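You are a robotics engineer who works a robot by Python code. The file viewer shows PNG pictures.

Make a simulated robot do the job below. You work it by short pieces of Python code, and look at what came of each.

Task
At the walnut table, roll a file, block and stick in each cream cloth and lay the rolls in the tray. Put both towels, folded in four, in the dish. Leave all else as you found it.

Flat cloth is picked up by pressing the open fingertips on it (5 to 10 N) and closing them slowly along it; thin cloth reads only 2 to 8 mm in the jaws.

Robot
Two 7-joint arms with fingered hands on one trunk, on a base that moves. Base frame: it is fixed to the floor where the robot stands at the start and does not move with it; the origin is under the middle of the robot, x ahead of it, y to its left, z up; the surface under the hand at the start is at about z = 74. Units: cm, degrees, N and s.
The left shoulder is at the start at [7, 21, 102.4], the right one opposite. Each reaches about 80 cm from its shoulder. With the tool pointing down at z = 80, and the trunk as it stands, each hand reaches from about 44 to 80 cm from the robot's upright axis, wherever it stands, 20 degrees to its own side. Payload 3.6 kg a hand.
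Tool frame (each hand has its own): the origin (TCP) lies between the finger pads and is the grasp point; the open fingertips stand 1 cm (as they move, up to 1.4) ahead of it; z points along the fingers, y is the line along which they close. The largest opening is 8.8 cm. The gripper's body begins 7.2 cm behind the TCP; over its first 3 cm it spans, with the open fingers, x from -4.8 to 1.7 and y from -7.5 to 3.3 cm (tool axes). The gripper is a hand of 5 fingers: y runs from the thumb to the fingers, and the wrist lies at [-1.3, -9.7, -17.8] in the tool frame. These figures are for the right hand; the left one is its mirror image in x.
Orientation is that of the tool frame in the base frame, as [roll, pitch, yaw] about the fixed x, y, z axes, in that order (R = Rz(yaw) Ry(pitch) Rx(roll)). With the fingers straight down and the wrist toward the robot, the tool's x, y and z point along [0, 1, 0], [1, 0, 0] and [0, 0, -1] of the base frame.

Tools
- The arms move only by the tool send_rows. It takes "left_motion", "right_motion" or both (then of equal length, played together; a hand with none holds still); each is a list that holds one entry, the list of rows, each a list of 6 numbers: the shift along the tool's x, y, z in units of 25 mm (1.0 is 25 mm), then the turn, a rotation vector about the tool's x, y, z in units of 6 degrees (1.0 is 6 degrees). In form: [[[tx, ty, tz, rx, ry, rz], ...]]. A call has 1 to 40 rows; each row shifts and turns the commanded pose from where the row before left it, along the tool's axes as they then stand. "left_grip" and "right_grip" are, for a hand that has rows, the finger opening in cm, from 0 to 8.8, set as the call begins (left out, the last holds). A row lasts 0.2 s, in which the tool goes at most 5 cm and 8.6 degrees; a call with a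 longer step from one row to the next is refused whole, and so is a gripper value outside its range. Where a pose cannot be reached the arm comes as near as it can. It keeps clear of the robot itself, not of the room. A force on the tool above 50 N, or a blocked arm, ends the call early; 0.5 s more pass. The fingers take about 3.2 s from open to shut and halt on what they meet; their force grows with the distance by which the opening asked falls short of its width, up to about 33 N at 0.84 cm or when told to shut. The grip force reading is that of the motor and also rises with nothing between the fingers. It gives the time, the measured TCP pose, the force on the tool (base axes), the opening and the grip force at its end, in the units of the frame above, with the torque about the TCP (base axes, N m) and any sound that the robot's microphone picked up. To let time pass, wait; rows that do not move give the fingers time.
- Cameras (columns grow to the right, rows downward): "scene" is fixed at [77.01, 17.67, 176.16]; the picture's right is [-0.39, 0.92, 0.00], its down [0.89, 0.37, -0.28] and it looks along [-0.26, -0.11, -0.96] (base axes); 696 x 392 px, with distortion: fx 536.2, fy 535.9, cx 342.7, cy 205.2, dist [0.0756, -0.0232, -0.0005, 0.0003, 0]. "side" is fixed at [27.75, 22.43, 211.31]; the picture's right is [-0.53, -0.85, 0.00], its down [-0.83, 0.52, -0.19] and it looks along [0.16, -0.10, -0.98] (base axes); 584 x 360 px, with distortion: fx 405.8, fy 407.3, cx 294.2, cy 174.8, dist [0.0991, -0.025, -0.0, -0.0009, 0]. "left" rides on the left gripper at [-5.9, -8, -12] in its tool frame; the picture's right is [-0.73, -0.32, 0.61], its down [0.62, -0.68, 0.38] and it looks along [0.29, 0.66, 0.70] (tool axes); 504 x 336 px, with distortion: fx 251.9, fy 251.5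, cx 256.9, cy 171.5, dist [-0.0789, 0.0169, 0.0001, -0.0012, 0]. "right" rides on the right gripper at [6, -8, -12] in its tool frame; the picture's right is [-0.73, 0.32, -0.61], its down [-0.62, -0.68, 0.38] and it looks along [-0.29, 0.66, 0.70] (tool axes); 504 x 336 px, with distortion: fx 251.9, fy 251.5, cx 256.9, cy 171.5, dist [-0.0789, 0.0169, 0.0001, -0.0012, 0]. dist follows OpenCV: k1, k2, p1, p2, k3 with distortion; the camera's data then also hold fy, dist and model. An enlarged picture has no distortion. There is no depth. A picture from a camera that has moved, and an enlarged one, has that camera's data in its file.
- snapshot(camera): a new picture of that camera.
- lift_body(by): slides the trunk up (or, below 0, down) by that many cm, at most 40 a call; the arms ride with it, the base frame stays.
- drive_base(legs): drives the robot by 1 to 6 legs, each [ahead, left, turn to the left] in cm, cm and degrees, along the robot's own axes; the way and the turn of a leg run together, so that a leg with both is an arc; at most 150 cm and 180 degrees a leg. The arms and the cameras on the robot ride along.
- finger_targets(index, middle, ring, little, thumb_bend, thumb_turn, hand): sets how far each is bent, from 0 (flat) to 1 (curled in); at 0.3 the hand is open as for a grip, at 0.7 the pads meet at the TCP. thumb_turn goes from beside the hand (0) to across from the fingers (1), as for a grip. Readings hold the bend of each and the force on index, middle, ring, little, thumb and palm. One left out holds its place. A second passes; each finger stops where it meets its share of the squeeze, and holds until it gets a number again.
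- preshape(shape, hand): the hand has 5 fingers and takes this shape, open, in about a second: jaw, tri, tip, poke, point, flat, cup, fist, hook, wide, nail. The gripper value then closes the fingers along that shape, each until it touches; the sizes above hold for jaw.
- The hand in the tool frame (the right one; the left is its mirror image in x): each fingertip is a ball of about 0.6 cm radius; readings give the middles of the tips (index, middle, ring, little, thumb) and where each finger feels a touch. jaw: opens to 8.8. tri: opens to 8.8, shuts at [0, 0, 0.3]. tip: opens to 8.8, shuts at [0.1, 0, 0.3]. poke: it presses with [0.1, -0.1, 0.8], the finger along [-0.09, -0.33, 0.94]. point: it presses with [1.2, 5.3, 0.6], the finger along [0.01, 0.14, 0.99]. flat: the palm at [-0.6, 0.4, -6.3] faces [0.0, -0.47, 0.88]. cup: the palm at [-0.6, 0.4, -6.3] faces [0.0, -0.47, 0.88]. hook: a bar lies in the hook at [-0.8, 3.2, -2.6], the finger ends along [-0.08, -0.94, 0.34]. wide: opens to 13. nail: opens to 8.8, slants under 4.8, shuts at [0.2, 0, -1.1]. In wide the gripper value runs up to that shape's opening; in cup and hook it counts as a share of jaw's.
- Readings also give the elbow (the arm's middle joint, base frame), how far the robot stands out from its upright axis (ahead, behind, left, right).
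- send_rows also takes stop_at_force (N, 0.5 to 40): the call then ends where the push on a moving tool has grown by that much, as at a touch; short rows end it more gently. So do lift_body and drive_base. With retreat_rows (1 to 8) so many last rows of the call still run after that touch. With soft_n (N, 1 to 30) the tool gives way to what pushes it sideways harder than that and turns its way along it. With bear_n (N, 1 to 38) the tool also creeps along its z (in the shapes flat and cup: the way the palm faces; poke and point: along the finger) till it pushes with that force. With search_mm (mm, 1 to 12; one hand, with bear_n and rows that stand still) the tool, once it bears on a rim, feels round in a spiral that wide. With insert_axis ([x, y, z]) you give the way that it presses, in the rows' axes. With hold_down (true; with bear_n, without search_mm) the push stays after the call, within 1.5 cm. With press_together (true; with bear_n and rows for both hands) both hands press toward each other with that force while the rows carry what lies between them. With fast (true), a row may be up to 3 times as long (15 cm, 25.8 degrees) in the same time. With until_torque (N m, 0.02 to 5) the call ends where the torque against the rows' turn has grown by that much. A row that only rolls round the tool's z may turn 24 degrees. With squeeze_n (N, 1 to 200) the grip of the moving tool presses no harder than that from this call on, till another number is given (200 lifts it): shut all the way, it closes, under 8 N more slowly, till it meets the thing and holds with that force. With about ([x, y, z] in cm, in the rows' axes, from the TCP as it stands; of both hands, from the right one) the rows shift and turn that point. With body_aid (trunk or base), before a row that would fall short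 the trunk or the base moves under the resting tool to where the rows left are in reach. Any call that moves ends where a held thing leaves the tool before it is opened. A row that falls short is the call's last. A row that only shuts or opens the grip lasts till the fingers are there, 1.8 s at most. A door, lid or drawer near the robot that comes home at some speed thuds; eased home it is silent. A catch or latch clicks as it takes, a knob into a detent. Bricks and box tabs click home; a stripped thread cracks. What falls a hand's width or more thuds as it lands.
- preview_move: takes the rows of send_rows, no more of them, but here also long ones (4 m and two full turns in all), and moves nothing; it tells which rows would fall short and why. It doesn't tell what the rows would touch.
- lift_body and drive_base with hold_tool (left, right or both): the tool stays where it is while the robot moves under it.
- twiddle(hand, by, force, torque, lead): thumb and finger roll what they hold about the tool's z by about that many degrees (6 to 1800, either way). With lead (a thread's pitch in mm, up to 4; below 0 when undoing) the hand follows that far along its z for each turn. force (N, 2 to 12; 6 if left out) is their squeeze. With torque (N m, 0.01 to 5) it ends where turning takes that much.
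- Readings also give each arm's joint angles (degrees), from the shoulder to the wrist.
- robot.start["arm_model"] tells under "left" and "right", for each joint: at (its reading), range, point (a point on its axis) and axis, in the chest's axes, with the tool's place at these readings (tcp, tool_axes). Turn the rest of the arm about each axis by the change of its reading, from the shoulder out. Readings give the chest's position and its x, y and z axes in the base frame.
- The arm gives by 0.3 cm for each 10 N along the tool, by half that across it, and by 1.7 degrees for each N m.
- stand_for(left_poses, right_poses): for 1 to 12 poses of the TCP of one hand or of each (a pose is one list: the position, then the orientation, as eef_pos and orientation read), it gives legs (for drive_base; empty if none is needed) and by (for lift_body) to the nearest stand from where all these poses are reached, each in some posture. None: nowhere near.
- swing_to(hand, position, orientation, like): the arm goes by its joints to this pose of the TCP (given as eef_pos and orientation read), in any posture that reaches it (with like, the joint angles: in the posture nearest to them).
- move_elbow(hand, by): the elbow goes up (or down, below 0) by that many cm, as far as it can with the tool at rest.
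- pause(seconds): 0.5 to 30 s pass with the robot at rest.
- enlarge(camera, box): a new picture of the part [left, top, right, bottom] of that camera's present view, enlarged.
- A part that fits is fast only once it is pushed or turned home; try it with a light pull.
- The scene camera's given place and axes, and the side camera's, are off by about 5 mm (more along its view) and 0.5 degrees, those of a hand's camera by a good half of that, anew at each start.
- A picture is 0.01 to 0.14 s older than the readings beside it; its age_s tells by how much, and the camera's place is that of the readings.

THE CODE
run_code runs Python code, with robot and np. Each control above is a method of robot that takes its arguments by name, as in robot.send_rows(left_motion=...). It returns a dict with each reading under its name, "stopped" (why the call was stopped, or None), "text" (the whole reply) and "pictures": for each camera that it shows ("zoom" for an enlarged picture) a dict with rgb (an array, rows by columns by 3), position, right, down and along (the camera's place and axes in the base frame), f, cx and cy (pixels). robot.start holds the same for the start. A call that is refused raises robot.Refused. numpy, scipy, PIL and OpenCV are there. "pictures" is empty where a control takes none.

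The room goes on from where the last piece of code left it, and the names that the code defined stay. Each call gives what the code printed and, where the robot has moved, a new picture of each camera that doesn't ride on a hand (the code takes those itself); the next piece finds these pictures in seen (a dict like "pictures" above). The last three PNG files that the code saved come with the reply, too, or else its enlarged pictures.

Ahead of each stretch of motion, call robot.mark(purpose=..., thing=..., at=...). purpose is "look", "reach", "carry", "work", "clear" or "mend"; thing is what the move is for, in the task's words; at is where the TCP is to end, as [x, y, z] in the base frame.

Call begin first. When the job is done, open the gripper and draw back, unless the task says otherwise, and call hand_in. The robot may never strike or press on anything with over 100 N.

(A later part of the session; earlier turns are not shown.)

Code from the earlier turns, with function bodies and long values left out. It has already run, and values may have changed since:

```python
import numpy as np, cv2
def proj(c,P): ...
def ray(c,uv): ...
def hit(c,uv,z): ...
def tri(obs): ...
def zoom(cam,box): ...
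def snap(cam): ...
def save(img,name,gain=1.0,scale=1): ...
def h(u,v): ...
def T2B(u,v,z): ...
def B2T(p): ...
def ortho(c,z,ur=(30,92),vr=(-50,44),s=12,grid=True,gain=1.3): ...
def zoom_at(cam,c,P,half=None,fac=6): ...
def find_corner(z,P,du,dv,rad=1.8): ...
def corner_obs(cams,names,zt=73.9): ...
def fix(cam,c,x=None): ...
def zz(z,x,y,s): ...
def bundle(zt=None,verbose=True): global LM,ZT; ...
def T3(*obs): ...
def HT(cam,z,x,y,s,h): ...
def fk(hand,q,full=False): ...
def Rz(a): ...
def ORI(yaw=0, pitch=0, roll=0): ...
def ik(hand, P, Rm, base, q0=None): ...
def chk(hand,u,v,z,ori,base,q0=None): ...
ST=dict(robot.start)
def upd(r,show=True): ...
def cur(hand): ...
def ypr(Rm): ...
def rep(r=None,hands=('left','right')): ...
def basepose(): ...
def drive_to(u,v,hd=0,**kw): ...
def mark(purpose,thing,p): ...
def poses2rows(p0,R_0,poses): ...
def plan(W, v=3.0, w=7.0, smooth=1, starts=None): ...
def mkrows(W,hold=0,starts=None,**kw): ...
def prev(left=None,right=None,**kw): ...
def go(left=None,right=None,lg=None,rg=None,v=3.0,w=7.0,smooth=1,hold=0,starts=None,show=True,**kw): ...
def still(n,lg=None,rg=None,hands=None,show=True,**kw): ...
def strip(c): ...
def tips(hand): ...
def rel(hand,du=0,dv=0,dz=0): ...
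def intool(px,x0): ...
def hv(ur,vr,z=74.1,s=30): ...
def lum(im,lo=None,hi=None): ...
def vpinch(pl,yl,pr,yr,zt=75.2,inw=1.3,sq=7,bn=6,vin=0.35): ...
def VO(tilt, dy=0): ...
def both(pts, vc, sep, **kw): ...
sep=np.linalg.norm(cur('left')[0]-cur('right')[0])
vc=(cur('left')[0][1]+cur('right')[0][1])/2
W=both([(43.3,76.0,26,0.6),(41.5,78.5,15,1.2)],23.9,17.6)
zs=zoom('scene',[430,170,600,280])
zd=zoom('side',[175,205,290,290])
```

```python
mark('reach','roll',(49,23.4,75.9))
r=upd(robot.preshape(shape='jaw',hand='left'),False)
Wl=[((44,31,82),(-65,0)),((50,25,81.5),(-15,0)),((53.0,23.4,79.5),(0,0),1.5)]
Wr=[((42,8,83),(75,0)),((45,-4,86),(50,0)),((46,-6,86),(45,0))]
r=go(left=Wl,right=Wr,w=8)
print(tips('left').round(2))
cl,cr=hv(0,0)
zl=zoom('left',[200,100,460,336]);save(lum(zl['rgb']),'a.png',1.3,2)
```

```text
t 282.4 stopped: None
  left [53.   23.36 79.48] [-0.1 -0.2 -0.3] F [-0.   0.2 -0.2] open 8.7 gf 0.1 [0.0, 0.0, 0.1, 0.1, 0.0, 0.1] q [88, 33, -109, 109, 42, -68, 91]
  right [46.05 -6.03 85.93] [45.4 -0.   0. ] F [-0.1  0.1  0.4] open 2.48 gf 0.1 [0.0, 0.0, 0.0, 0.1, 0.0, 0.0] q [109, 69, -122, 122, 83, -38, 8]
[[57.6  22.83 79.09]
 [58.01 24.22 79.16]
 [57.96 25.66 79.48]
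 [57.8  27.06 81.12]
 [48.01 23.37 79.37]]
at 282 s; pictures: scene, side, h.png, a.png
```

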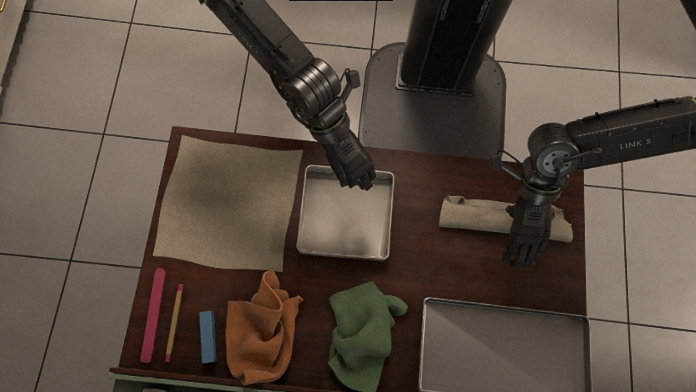

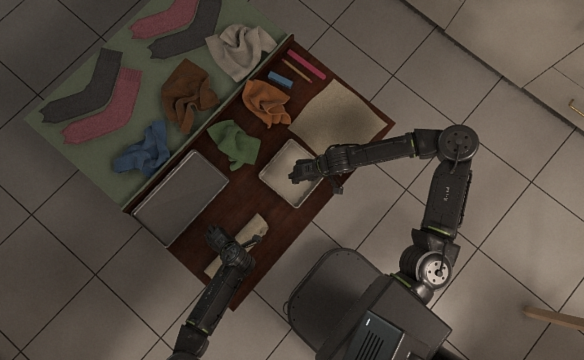

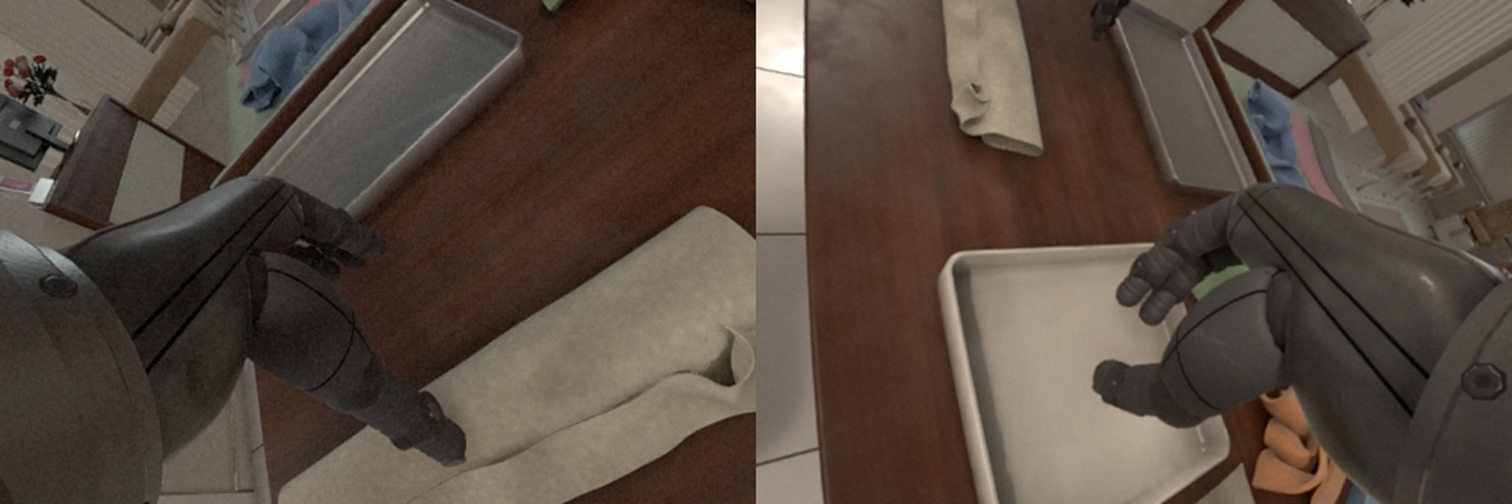

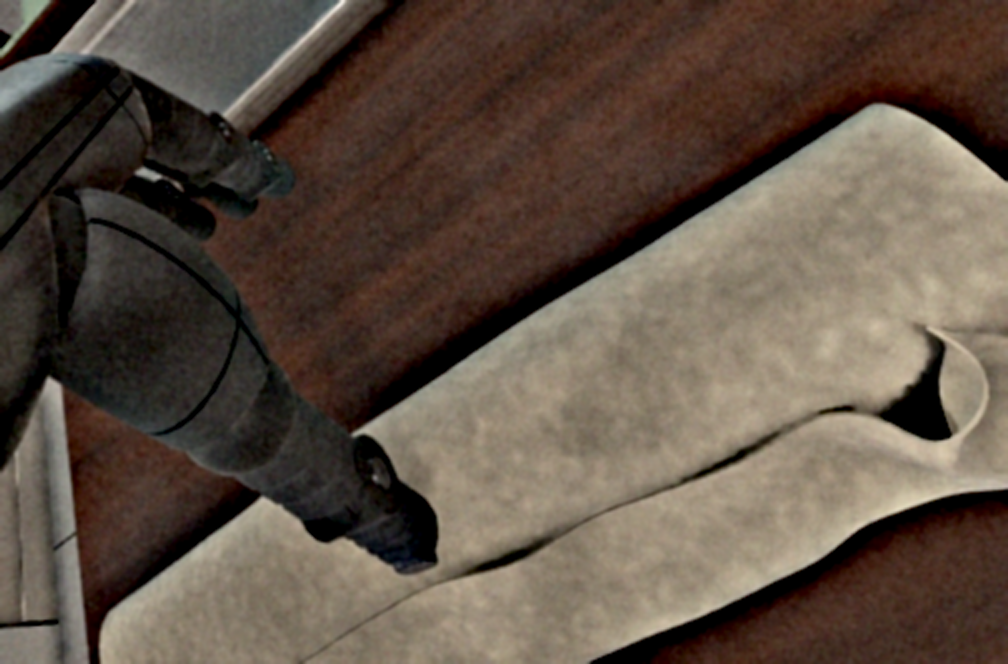

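```python
print(T3(('left',zl,490,567,2),('scene',zs,518,238,1.7)))
print(T3(('left',zl,550,541,2),('scene',zs,478,234,1.7)),T3(('left',zl,465,574,2),('scene',zs,558,247,1.7)))
print(T3(('left',zl,925,328,2),('scene',zs,252,198,1.7)))
zr=zoom('right',[100,0,220,115]);save(lum(zr['rgb']),'a.png',1.3,2)
```

```text
(array([47.  , 22.83, 76.79]), [5.6, 4.4])
(array([46.92, 21.62, 76.33]), [4.2, 3.2]) (array([47.13, 23.92, 76.37]), [1.8, 1.6])
(array([46.79, 14.1 , 76.9 ]), [3.3, 1.4])
at 282 s; pictures: a.png
```

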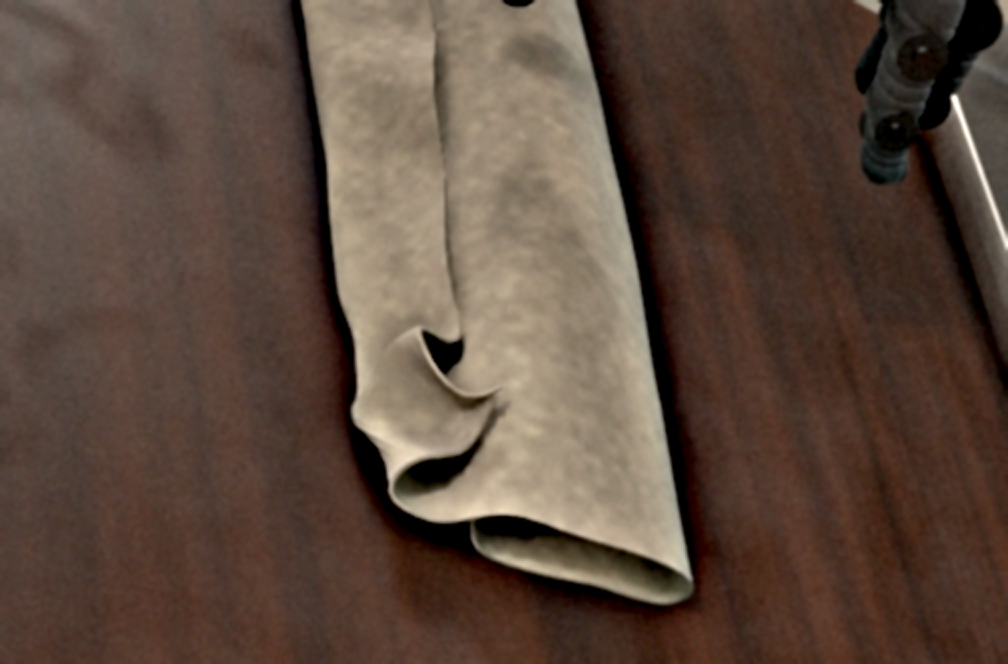

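```python
mark('work','roll',(48.3,22.9,75.5))
pts=[(48.1,77.35),(47.2,76.8),(45.8,76.0),(44.4,75.3),(43.2,75.25)]
r=go(left=[((u+5.0,22.85,z+0.12),(0,0),1.0 if i==0 else 0.5) for i,(u,z) in enumerate(pts)],smooth=0)
cl,cr=hv(0,0)
zs=zoom('scene',[430,170,600,280]);save(lum(zs['rgb']),'b.png',1.3,1.7)
zr=zoom('right',[100,0,220,115]);save(lum(zr['rgb']),'a.png',1.3,2)
```

```text
t 285.6 stopped: None
  left [48.2  22.83 75.36] [-0.1  0.3  0.2] F [ 0.6 -0.4  0.1] open 8.7 gf 0.0 [0.0, 0.1, 0.0, 0.0, 0.0, 0.0] q [83, 34, -112, 115, 34, -71, 99]
at 286 s; pictures: scene, side, h.png, b.png, a.png
```

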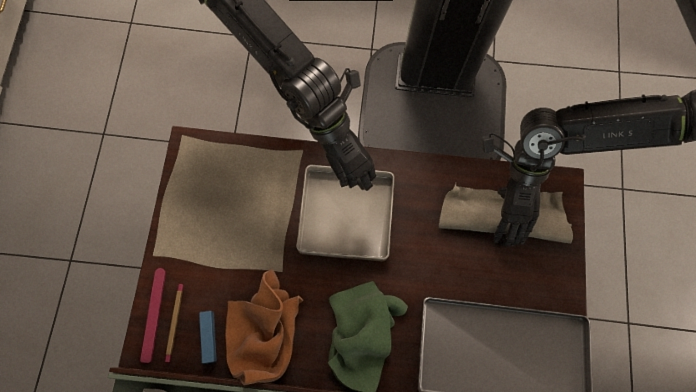

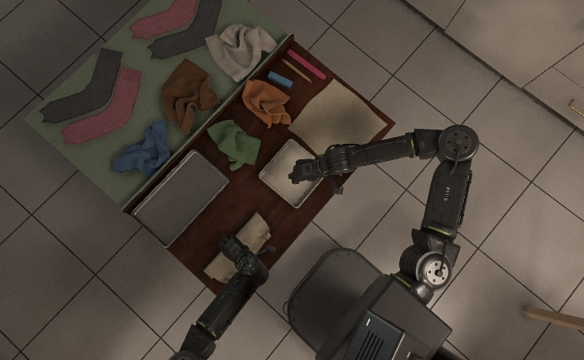

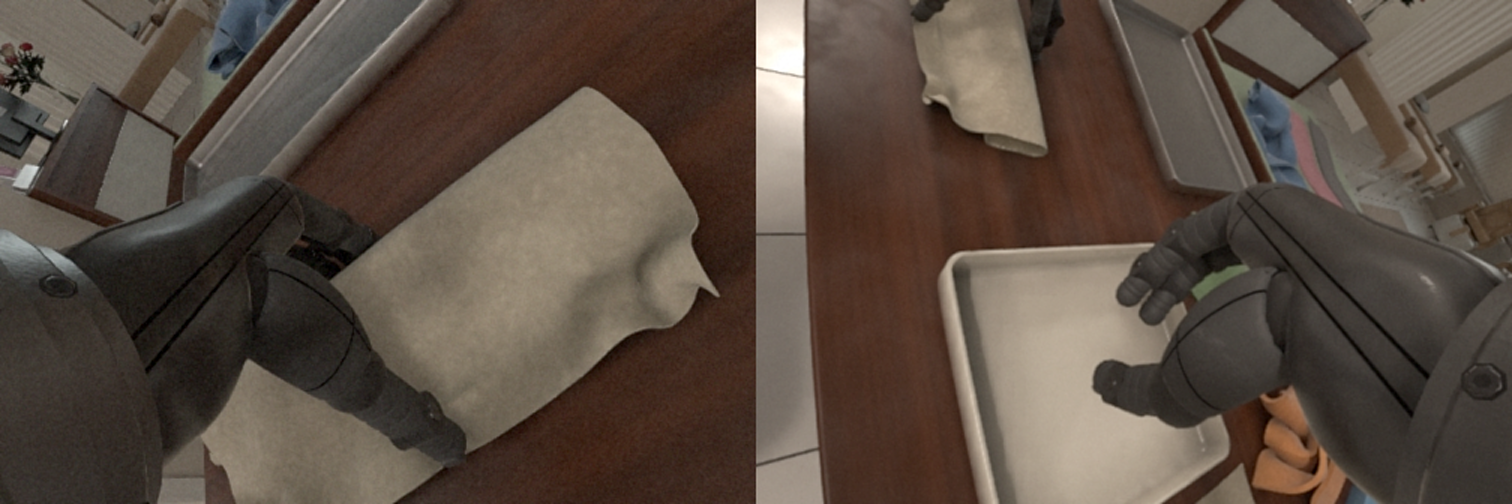

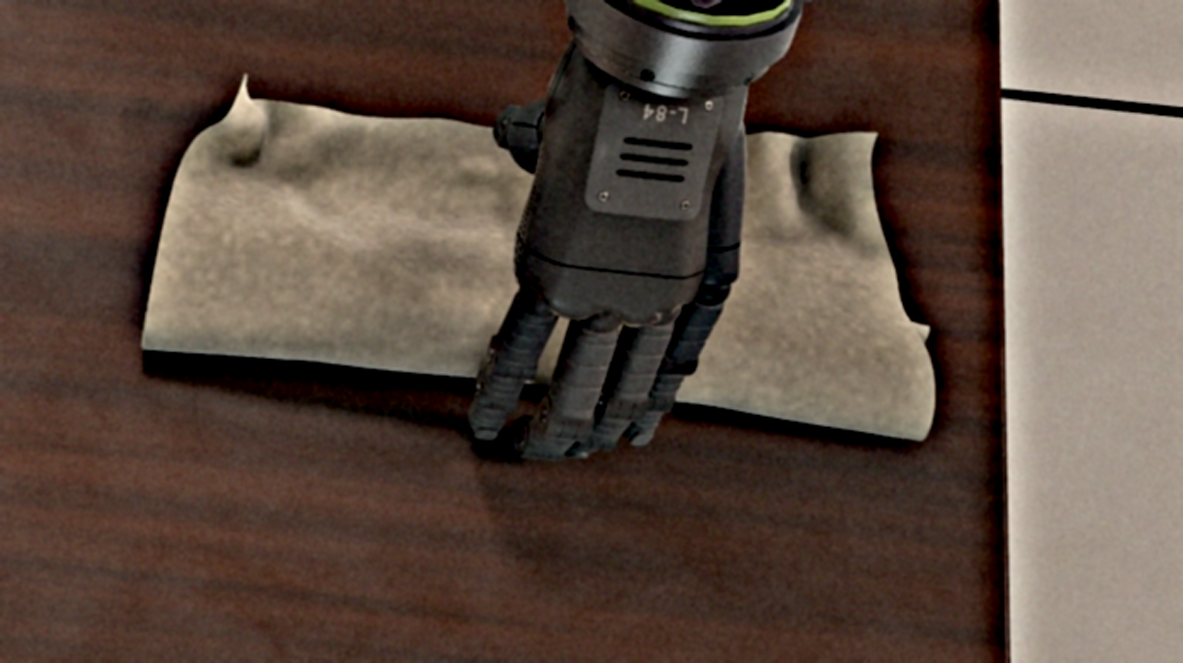

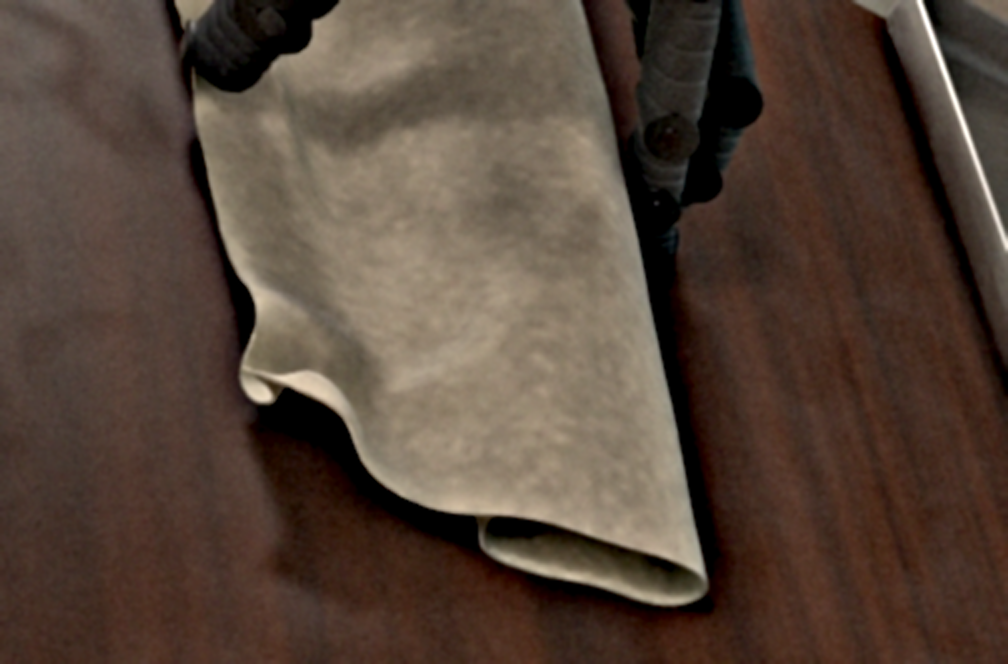

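```python
r=go(left=[((49.3,23.2,75.75),(0,0),0.4)],lg=6.0,smooth=0,show=False)
r=still(6,lg=0,squeeze_n=7)
print(tips('left').round(2),r.get('left_touch'))
mark('carry','roll',(76.3,24.2,76.3))
r=go(left=[(rel('left',dz=3),None,0.7),(rel('left',dz=6.5,du=1),None,1.0)])
cl,cr=hv(0,0)
zs=zoom('scene',[430,170,620,290]);save(lum(zs['rgb']),'b.png',1.3,1.7)
zr=zoom('right',[90,0,260,115]);save(lum(zr['rgb']),'a.png',1.3,2)
```

```text
t 290.5 stopped: None
  left [49.27 23.18 75.83] [-0.1 -0.1  0.1] F [-0.6 -0.3  0.3] open 2.0 gf 7.2 [1.2, 0.1, 0.1, 0.0, 2.7, 0.1] q [83, 34, -111, 114, 34, -70, 98]
[[49.64 22.72 75.38]
 [49.52 24.18 75.5 ]
 [49.32 25.58 75.68]
 [52.88 26.83 76.91]
 [45.73 23.1  75.64]] [[-0.58, -0.12, 0.4], None, None, None, [-0.04, -3.04, 0.2]]
t 293.2 stopped: None
  left [50.3  23.23 82.29] [ 0.3 -0.1  0.1] F [ 0.2 -0.6 -0.7] open 1.96 gf 6.9 [1.3, 0.1, 0.0, 0.0, 2.9, 0.1] q [94, 35, -110, 117, 45, -72, 95]
at 294 s; pictures: scene, side, h.png, b.png, a.png
```

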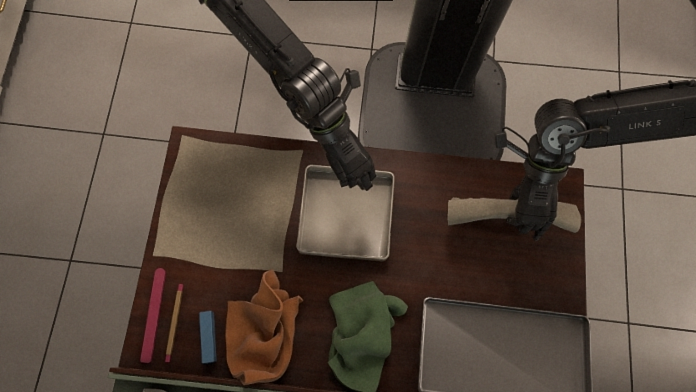

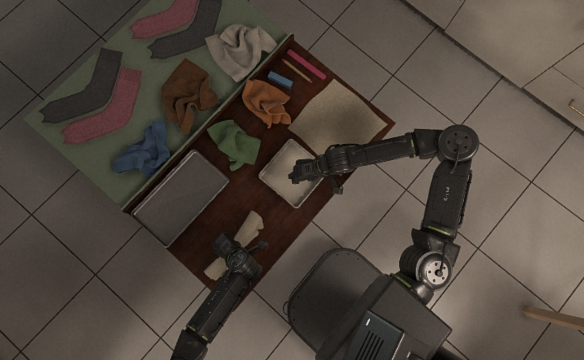

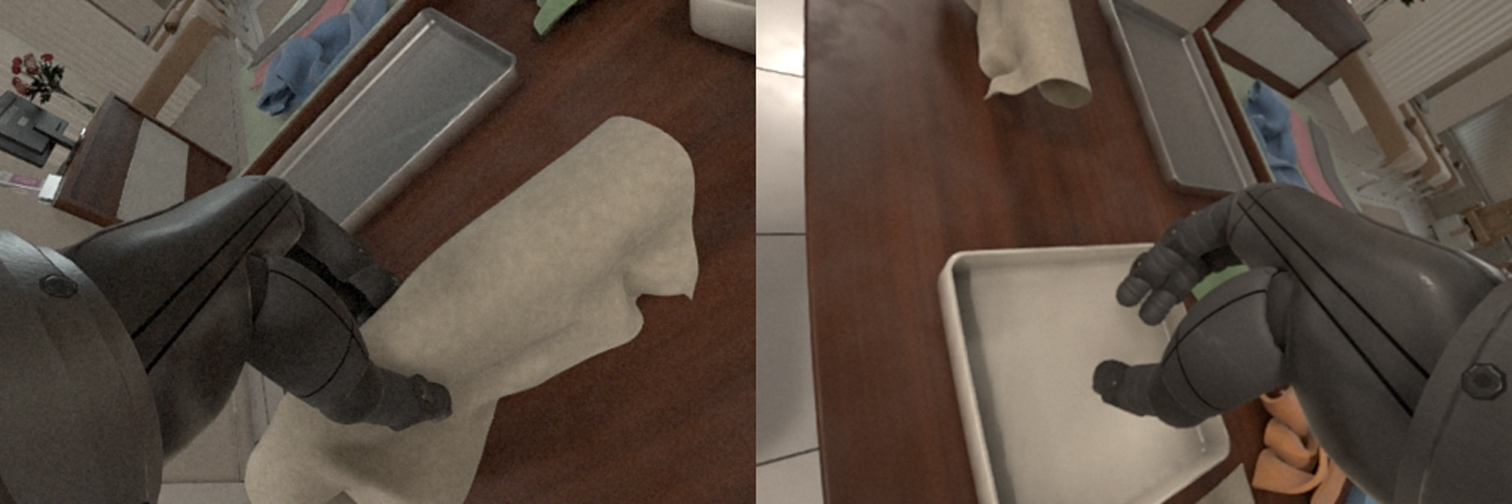

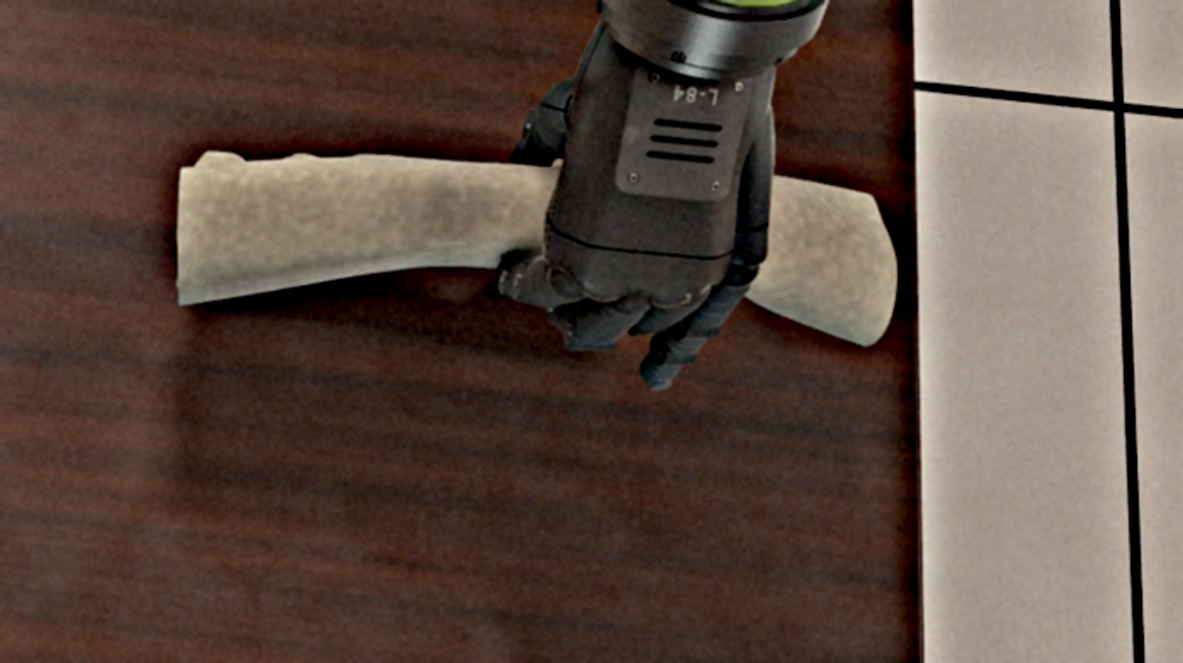

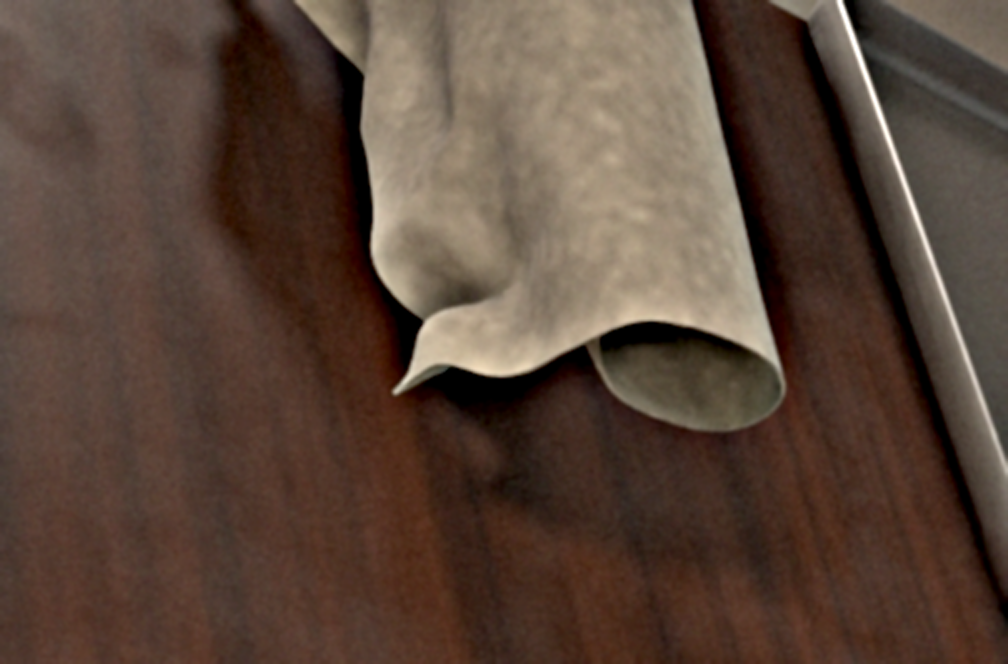

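```python
print(T3(('right',zr,395,392,2),('left',cl,690,298,1.5)))
print(T3(('right',zr,428,322,2),('left',cl,637,296,1.5)))
print(T3(('right',zr,782,375,2),('left',cl,620,116,1.5),('scene',zs,180,302,1.7)))
print(tips('left').round(2))
save(lum(zoom('left',[230,50,504,336])['rgb']),'a.png',1.3,2)
for pt in (-20,-30):
    p=prev(left=[((65,24,83.5),(0,pt/2)),((80.5,24,81),(0,pt)),((80.5,24,78.5),(0,pt)),((77.5,24,76.8),(0,pt))])
```

```text
(array([46.17, 13.45, 76.81]), [0.6, 0.4])
(array([47.04, 14.96, 77.43]), [4.4, 2.9])
(array([52.17, 11.58, 81.47]), [4.8, 9.4, 7.9])
[[50.67 22.77 81.84]
 [50.54 24.23 81.96]
 [50.33 25.63 82.14]
 [53.88 26.9  83.37]
 [46.77 23.11 82.09]]
15 rows; left hand would fall short: row 12 (row 12: the arm is stretched; short by 0.4 cm and 0.0 degrees; another posture of the arm reaches the last pose; with body_aid the robot looks for a place from which the rows are in reach)
left fingertips at the last pose, as now bent (base frame): [[68.2, 44.7, 76.6], [67.6, 46.0, 76.7], [67.0, 47.3, 76.8], [69.4, 49.3, 79.0], [64.5, 44.0, 75.5]]
15 rows; every row is in reach
left fingertips at the last pose, as now bent (base frame): [[68.2, 44.7, 76.7], [67.6, 46.0, 76.8], [67.0, 47.3, 76.8], [69.0, 49.2, 79.5], [64.7, 44.1, 74.9]]
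at 297 s; pictures: scene, side, a.png
```

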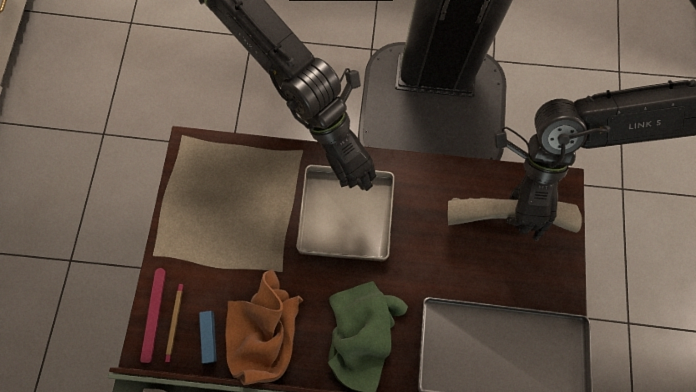

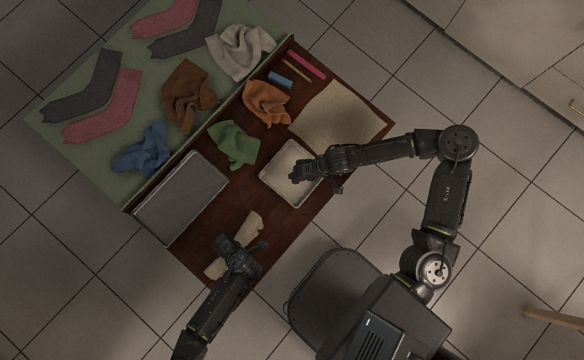

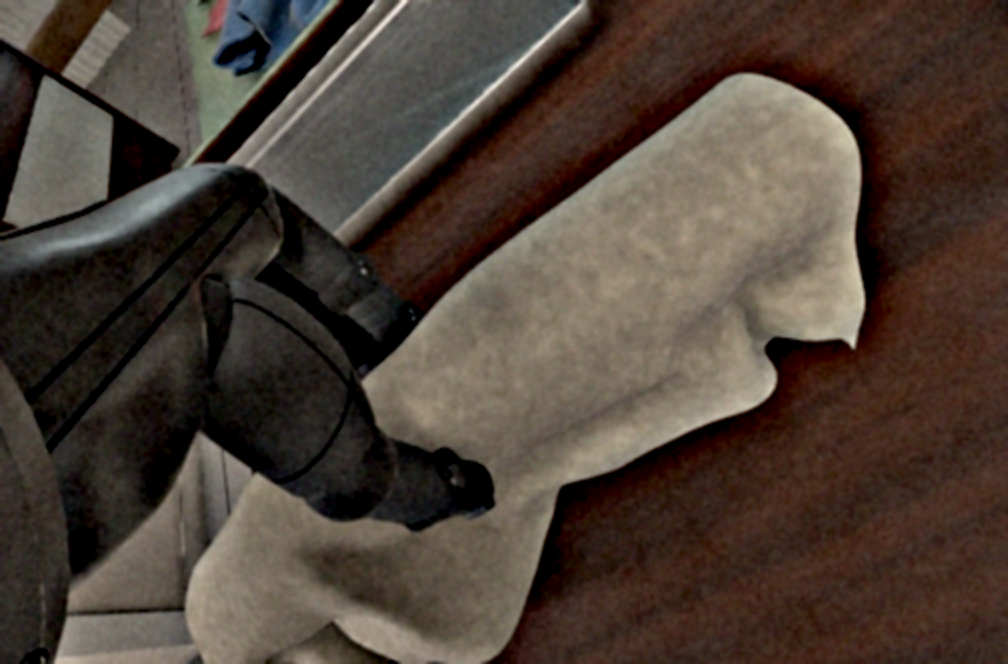

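```python
W=[((62,23.5,84),(0,-6),2.2),((76.2,23.6,83.2),(0,-15),2.2),((76.8,23.6,80.4),(0,-15),0.9),((74.6,23.6,79.3),(0,-14),0.6)]
p=prev(left=W)
r=go(left=W)
cl,cr=hv(0,0)
save(lum(zoom('left',[230,50,504,336])['rgb']),'a.png',1.3,2)
zd=zoom('side',[120,140,240,255]);save(lum(zd['rgb']),'b.png',1.3,1.7)
```

```text
22 rows; every row is in reach
left fingertips at the last pose, as now bent (base frame): [[65.4, 43.4, 79.1], [65.0, 44.7, 79.2], [64.3, 46.1, 79.3], [66.9, 48.1, 81.2], [61.7, 42.7, 78.3]]
t 303.9 stopped: None
  left [74.67 23.51 79.36] [ -0.2 -14.   -0.4] F [ 0.7  0.1 -0.8] open 1.96 gf 7.1 [2.6, 0.0, 0.0, 0.0, 3.4, 0.1] q [84, 11, -110, 50, 47, -38, 71]
at 305 s; pictures: scene, side, h.png, a.png, b.png
```

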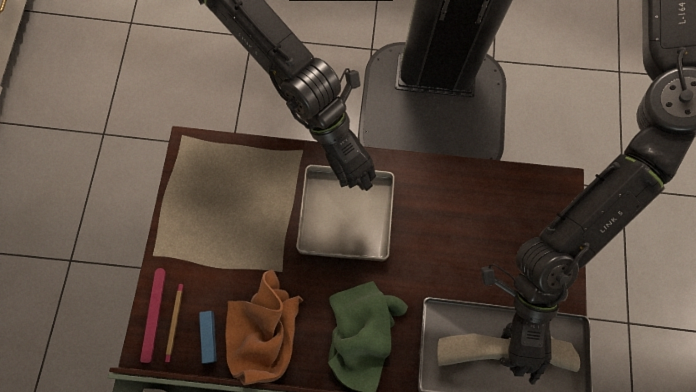

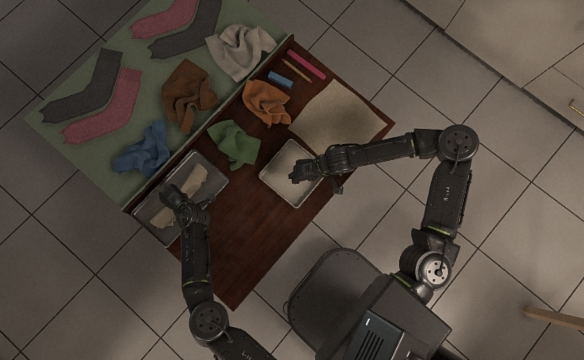

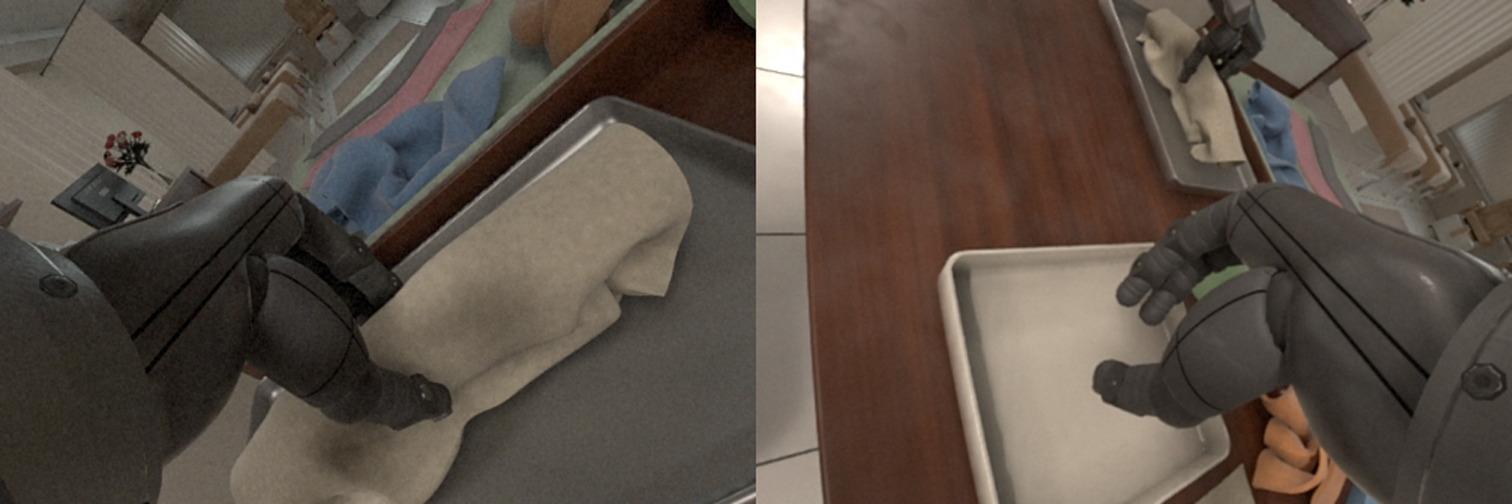

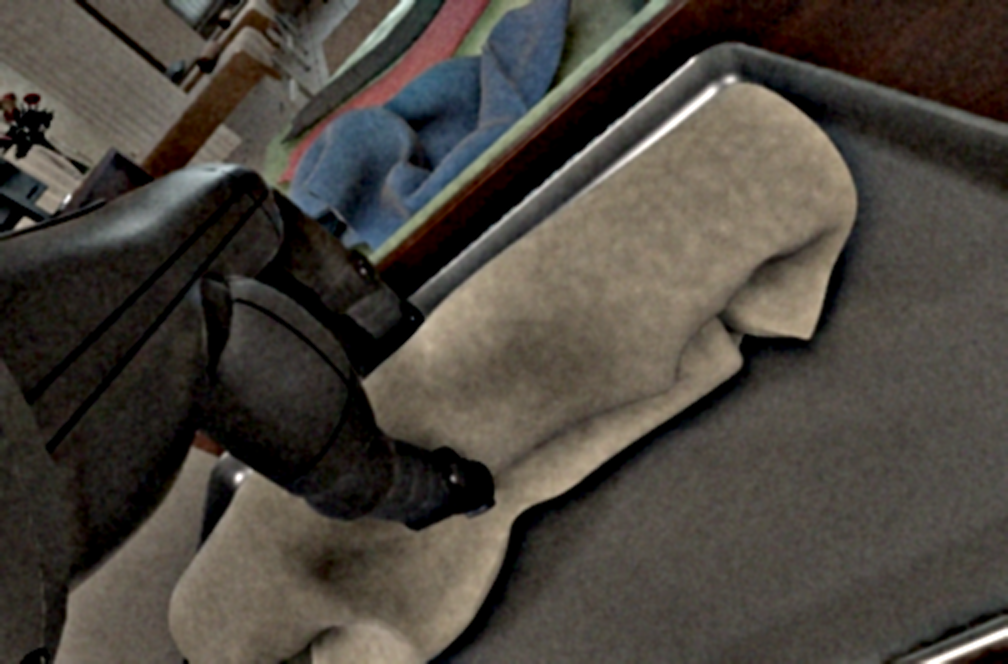

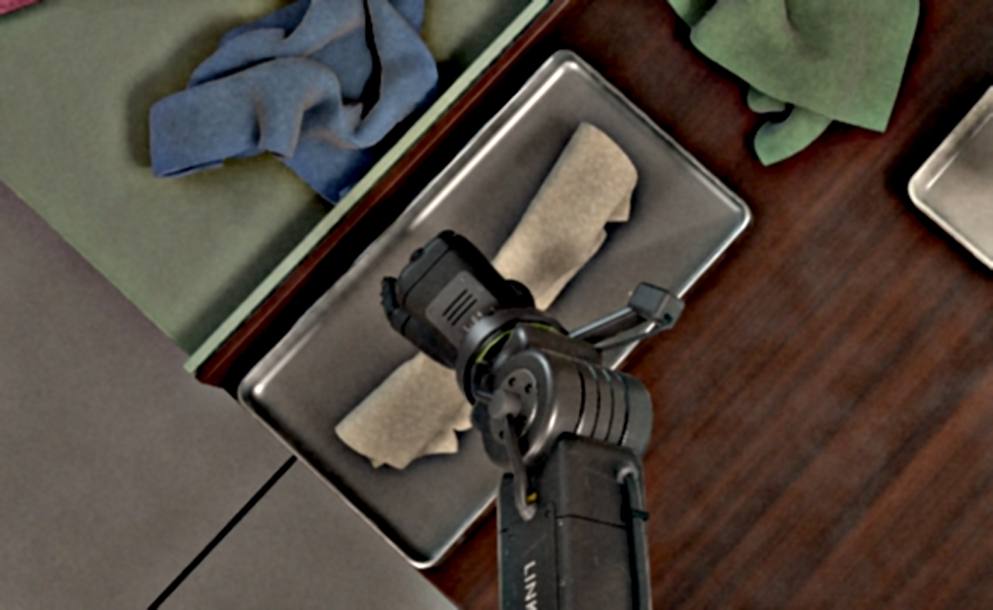

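```python
r=go(left=[((72.6,23.6,78.5),(0,-14),0.5),((71.9,23.6,77.6),(0,-12),0.4)],smooth=0)
cl,cr=hv(0,0)
save(lum(zoom('left',[150,50,504,336])['rgb']),'a.png',1.3,2)
zr=zoom('right',[230,0,350,125]);save(lum(zr['rgb']),'b.png',1.3,2)
```

```text
t 309.0 stopped: None
  left [71.91 23.6  77.57] [ -0.1 -12.2   0.2] F [0.8 0.3 0.3] open 1.96 gf 7.0 [2.5, 0.1, 0.0, 0.0, 3.3, 0.0] q [83, 16, -110, 59, 42, -41, 77]
at 310 s; pictures: scene, side, h.png, a.png, b.png
```

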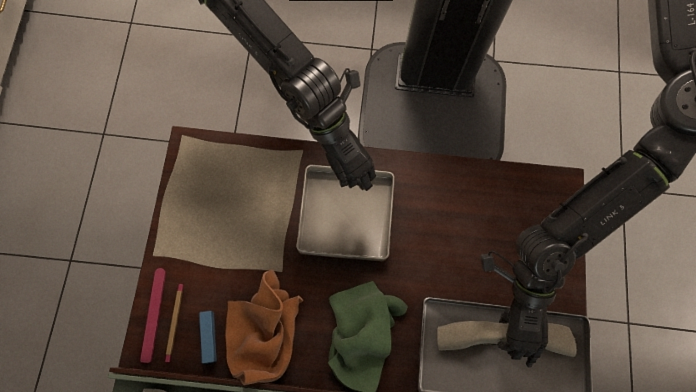

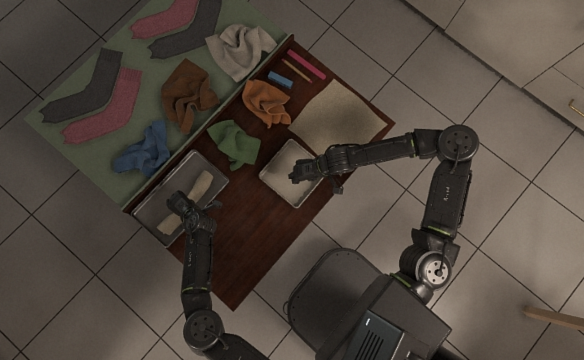

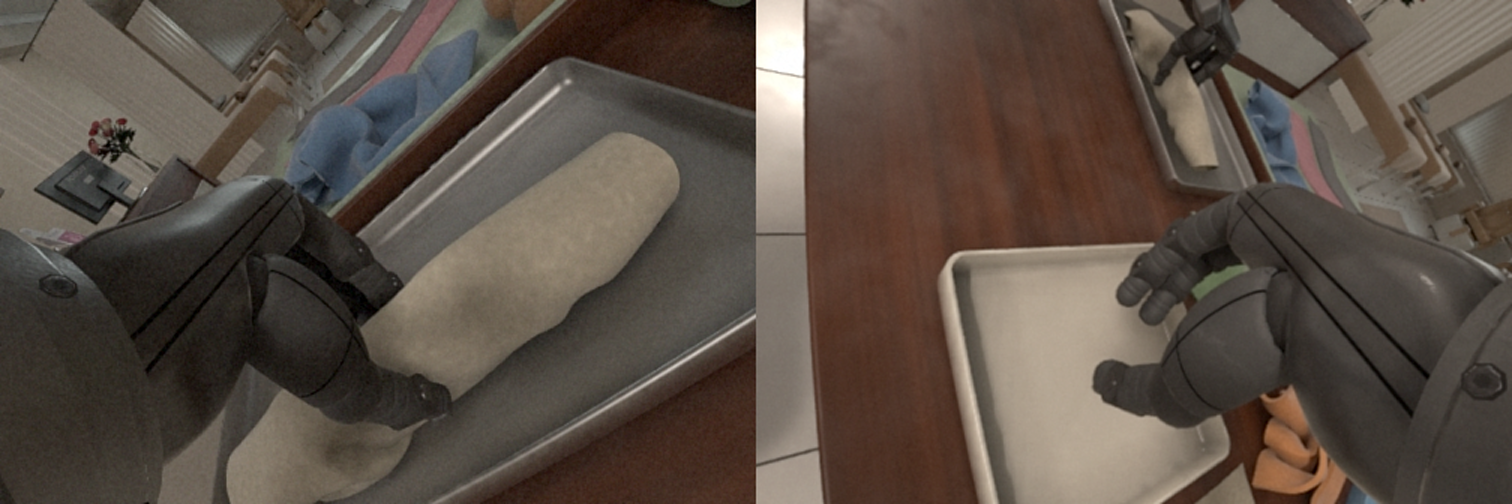

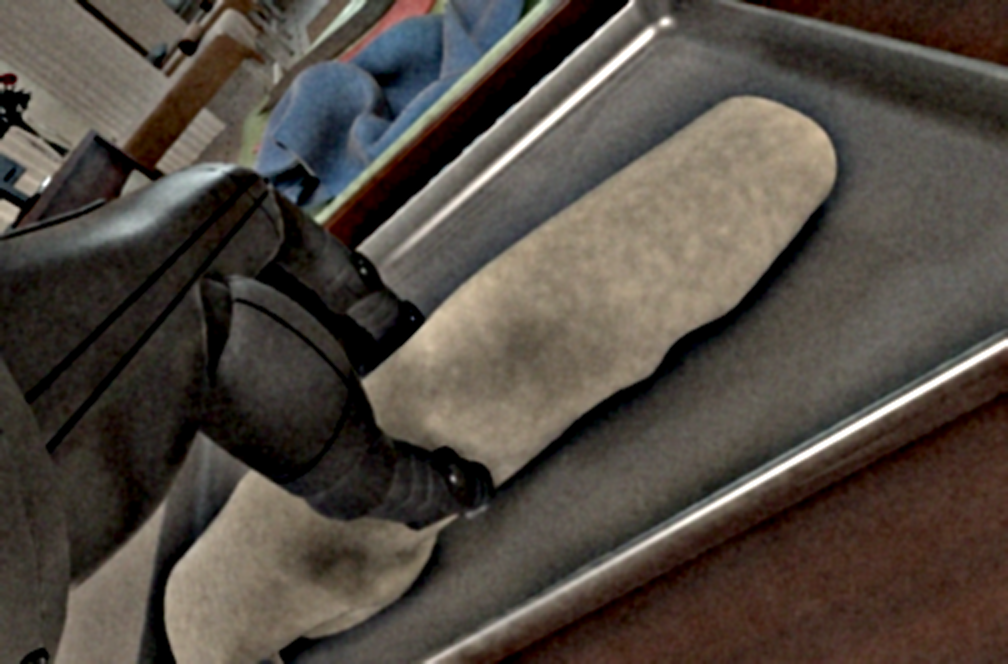

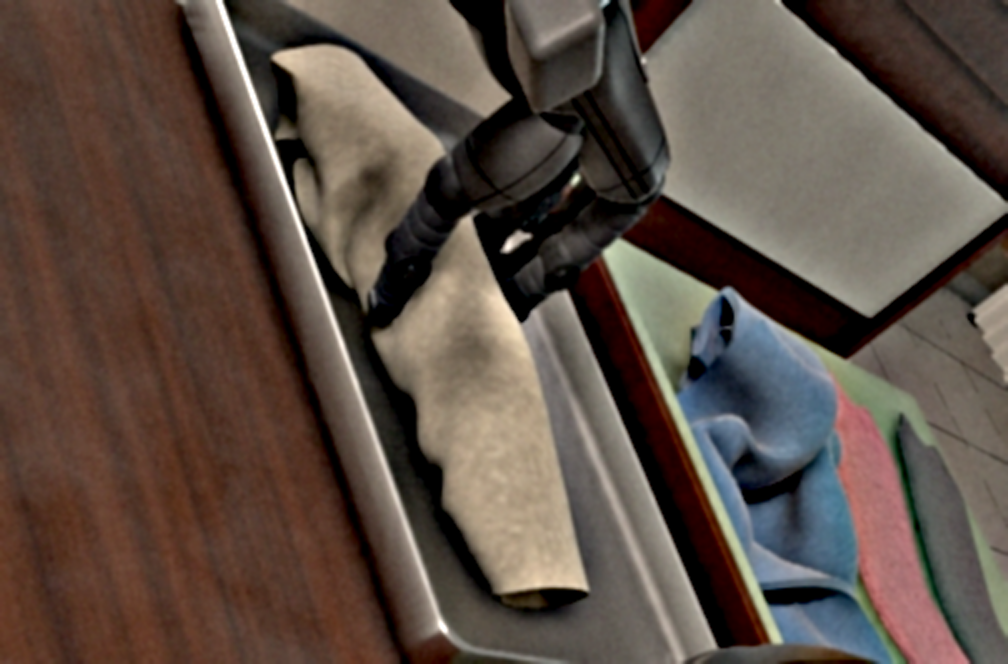

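```python
r=go(left=[((71.8,23.6,76.1),(0,-7))],v=0.3,smooth=0,stop_at_force=3)
print(ST['left_bend'],ST['left_fingertips'])
mark('clear','roll',(71.8,23.6,82))
b=ST['left_bend']
r=upd(robot.finger_targets(hand='left',index=0.52,middle=0.52,ring=0.52,thumb_bend=max(0.3,b[4]-0.1)))
print(ST['left_bend'],ST['left_fingertips'])
r=go(left=[(rel('left',dz=3.5),None,0.9),((66,25,85),(0,0),2)])
cl,cr=hv(0,0)
zs=zoom('scene',[410,280,610,392]);save(lum(zs['rgb']),'b.png',1.3,1.7)
zr=zoom('right',[230,0,350,125]);save(lum(zr['rgb']),'a.png',1.3,2)
```

```text
t 313.6 stopped: stopped in row 5 (left hand): the force on the tool changed by as much as was asked; the commanded pose now lies on the row's line, as far along as the tool got
  left [71.75 23.58 76.82] [-0.1 -8.4 -0. ] F [0.5 0.6 0. ] open 1.92 gf 6.6 [2.8, 0.2, 0.0, 0.0, 3.2, 0.0] q [82, 14, -109, 55, 50, -41, 70]
[0.7, 0.71, 0.71, 0.44, 0.52, 0.99] [[-0.46, 0.37, 0.45], [0.98, 0.43, 0.3], [2.39, 0.15, 0.07], [3.65, 3.6, -1.08], [-0.1, -3.53, 0.19]]
t 315.1 stopped: None
  left [71.78 23.61 76.86] [-0.1 -7.9  0. ] F [ 0.1  0.5 -0.2] open 3.48 gf 0.0 [0.0, 0.0, 0.1, 0.0, 0.0, 0.0] q [82, 14, -109, 55, 51, -41, 69]
  right [46.05 -6.06 85.93] [45.3 -0.   0. ] F [ 0.5 -0.4  0.1] open 2.48 gf 0.1 [0.1, 0.0, 0.0, 0.1, 0.0, 0.0] q [109, 69, -122, 122, 83, -38, 8]
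[0.65, 0.65, 0.68, 0.44, 0.44, 1.0] [[-0.46, 1.23, 0.41], [0.85, 1.06, 0.35], [2.19, 0.83, 0.13], [3.65, 3.6, -1.08], [0.19, -3.8, 0.36]]
t 317.7 stopped: None
  left [65.99 25.   84.98] [ 0.1 -0.2  0.2] F [ 0.6 -0.4 -0.6] open 4.74 gf 0.1 [0.0, 0.1, 0.0, 0.0, 0.1, 0.0] q [94, 25, -106, 78, 62, -56, 66]
at 318 s; pictures: scene, side, h.png, b.png, a.png
```

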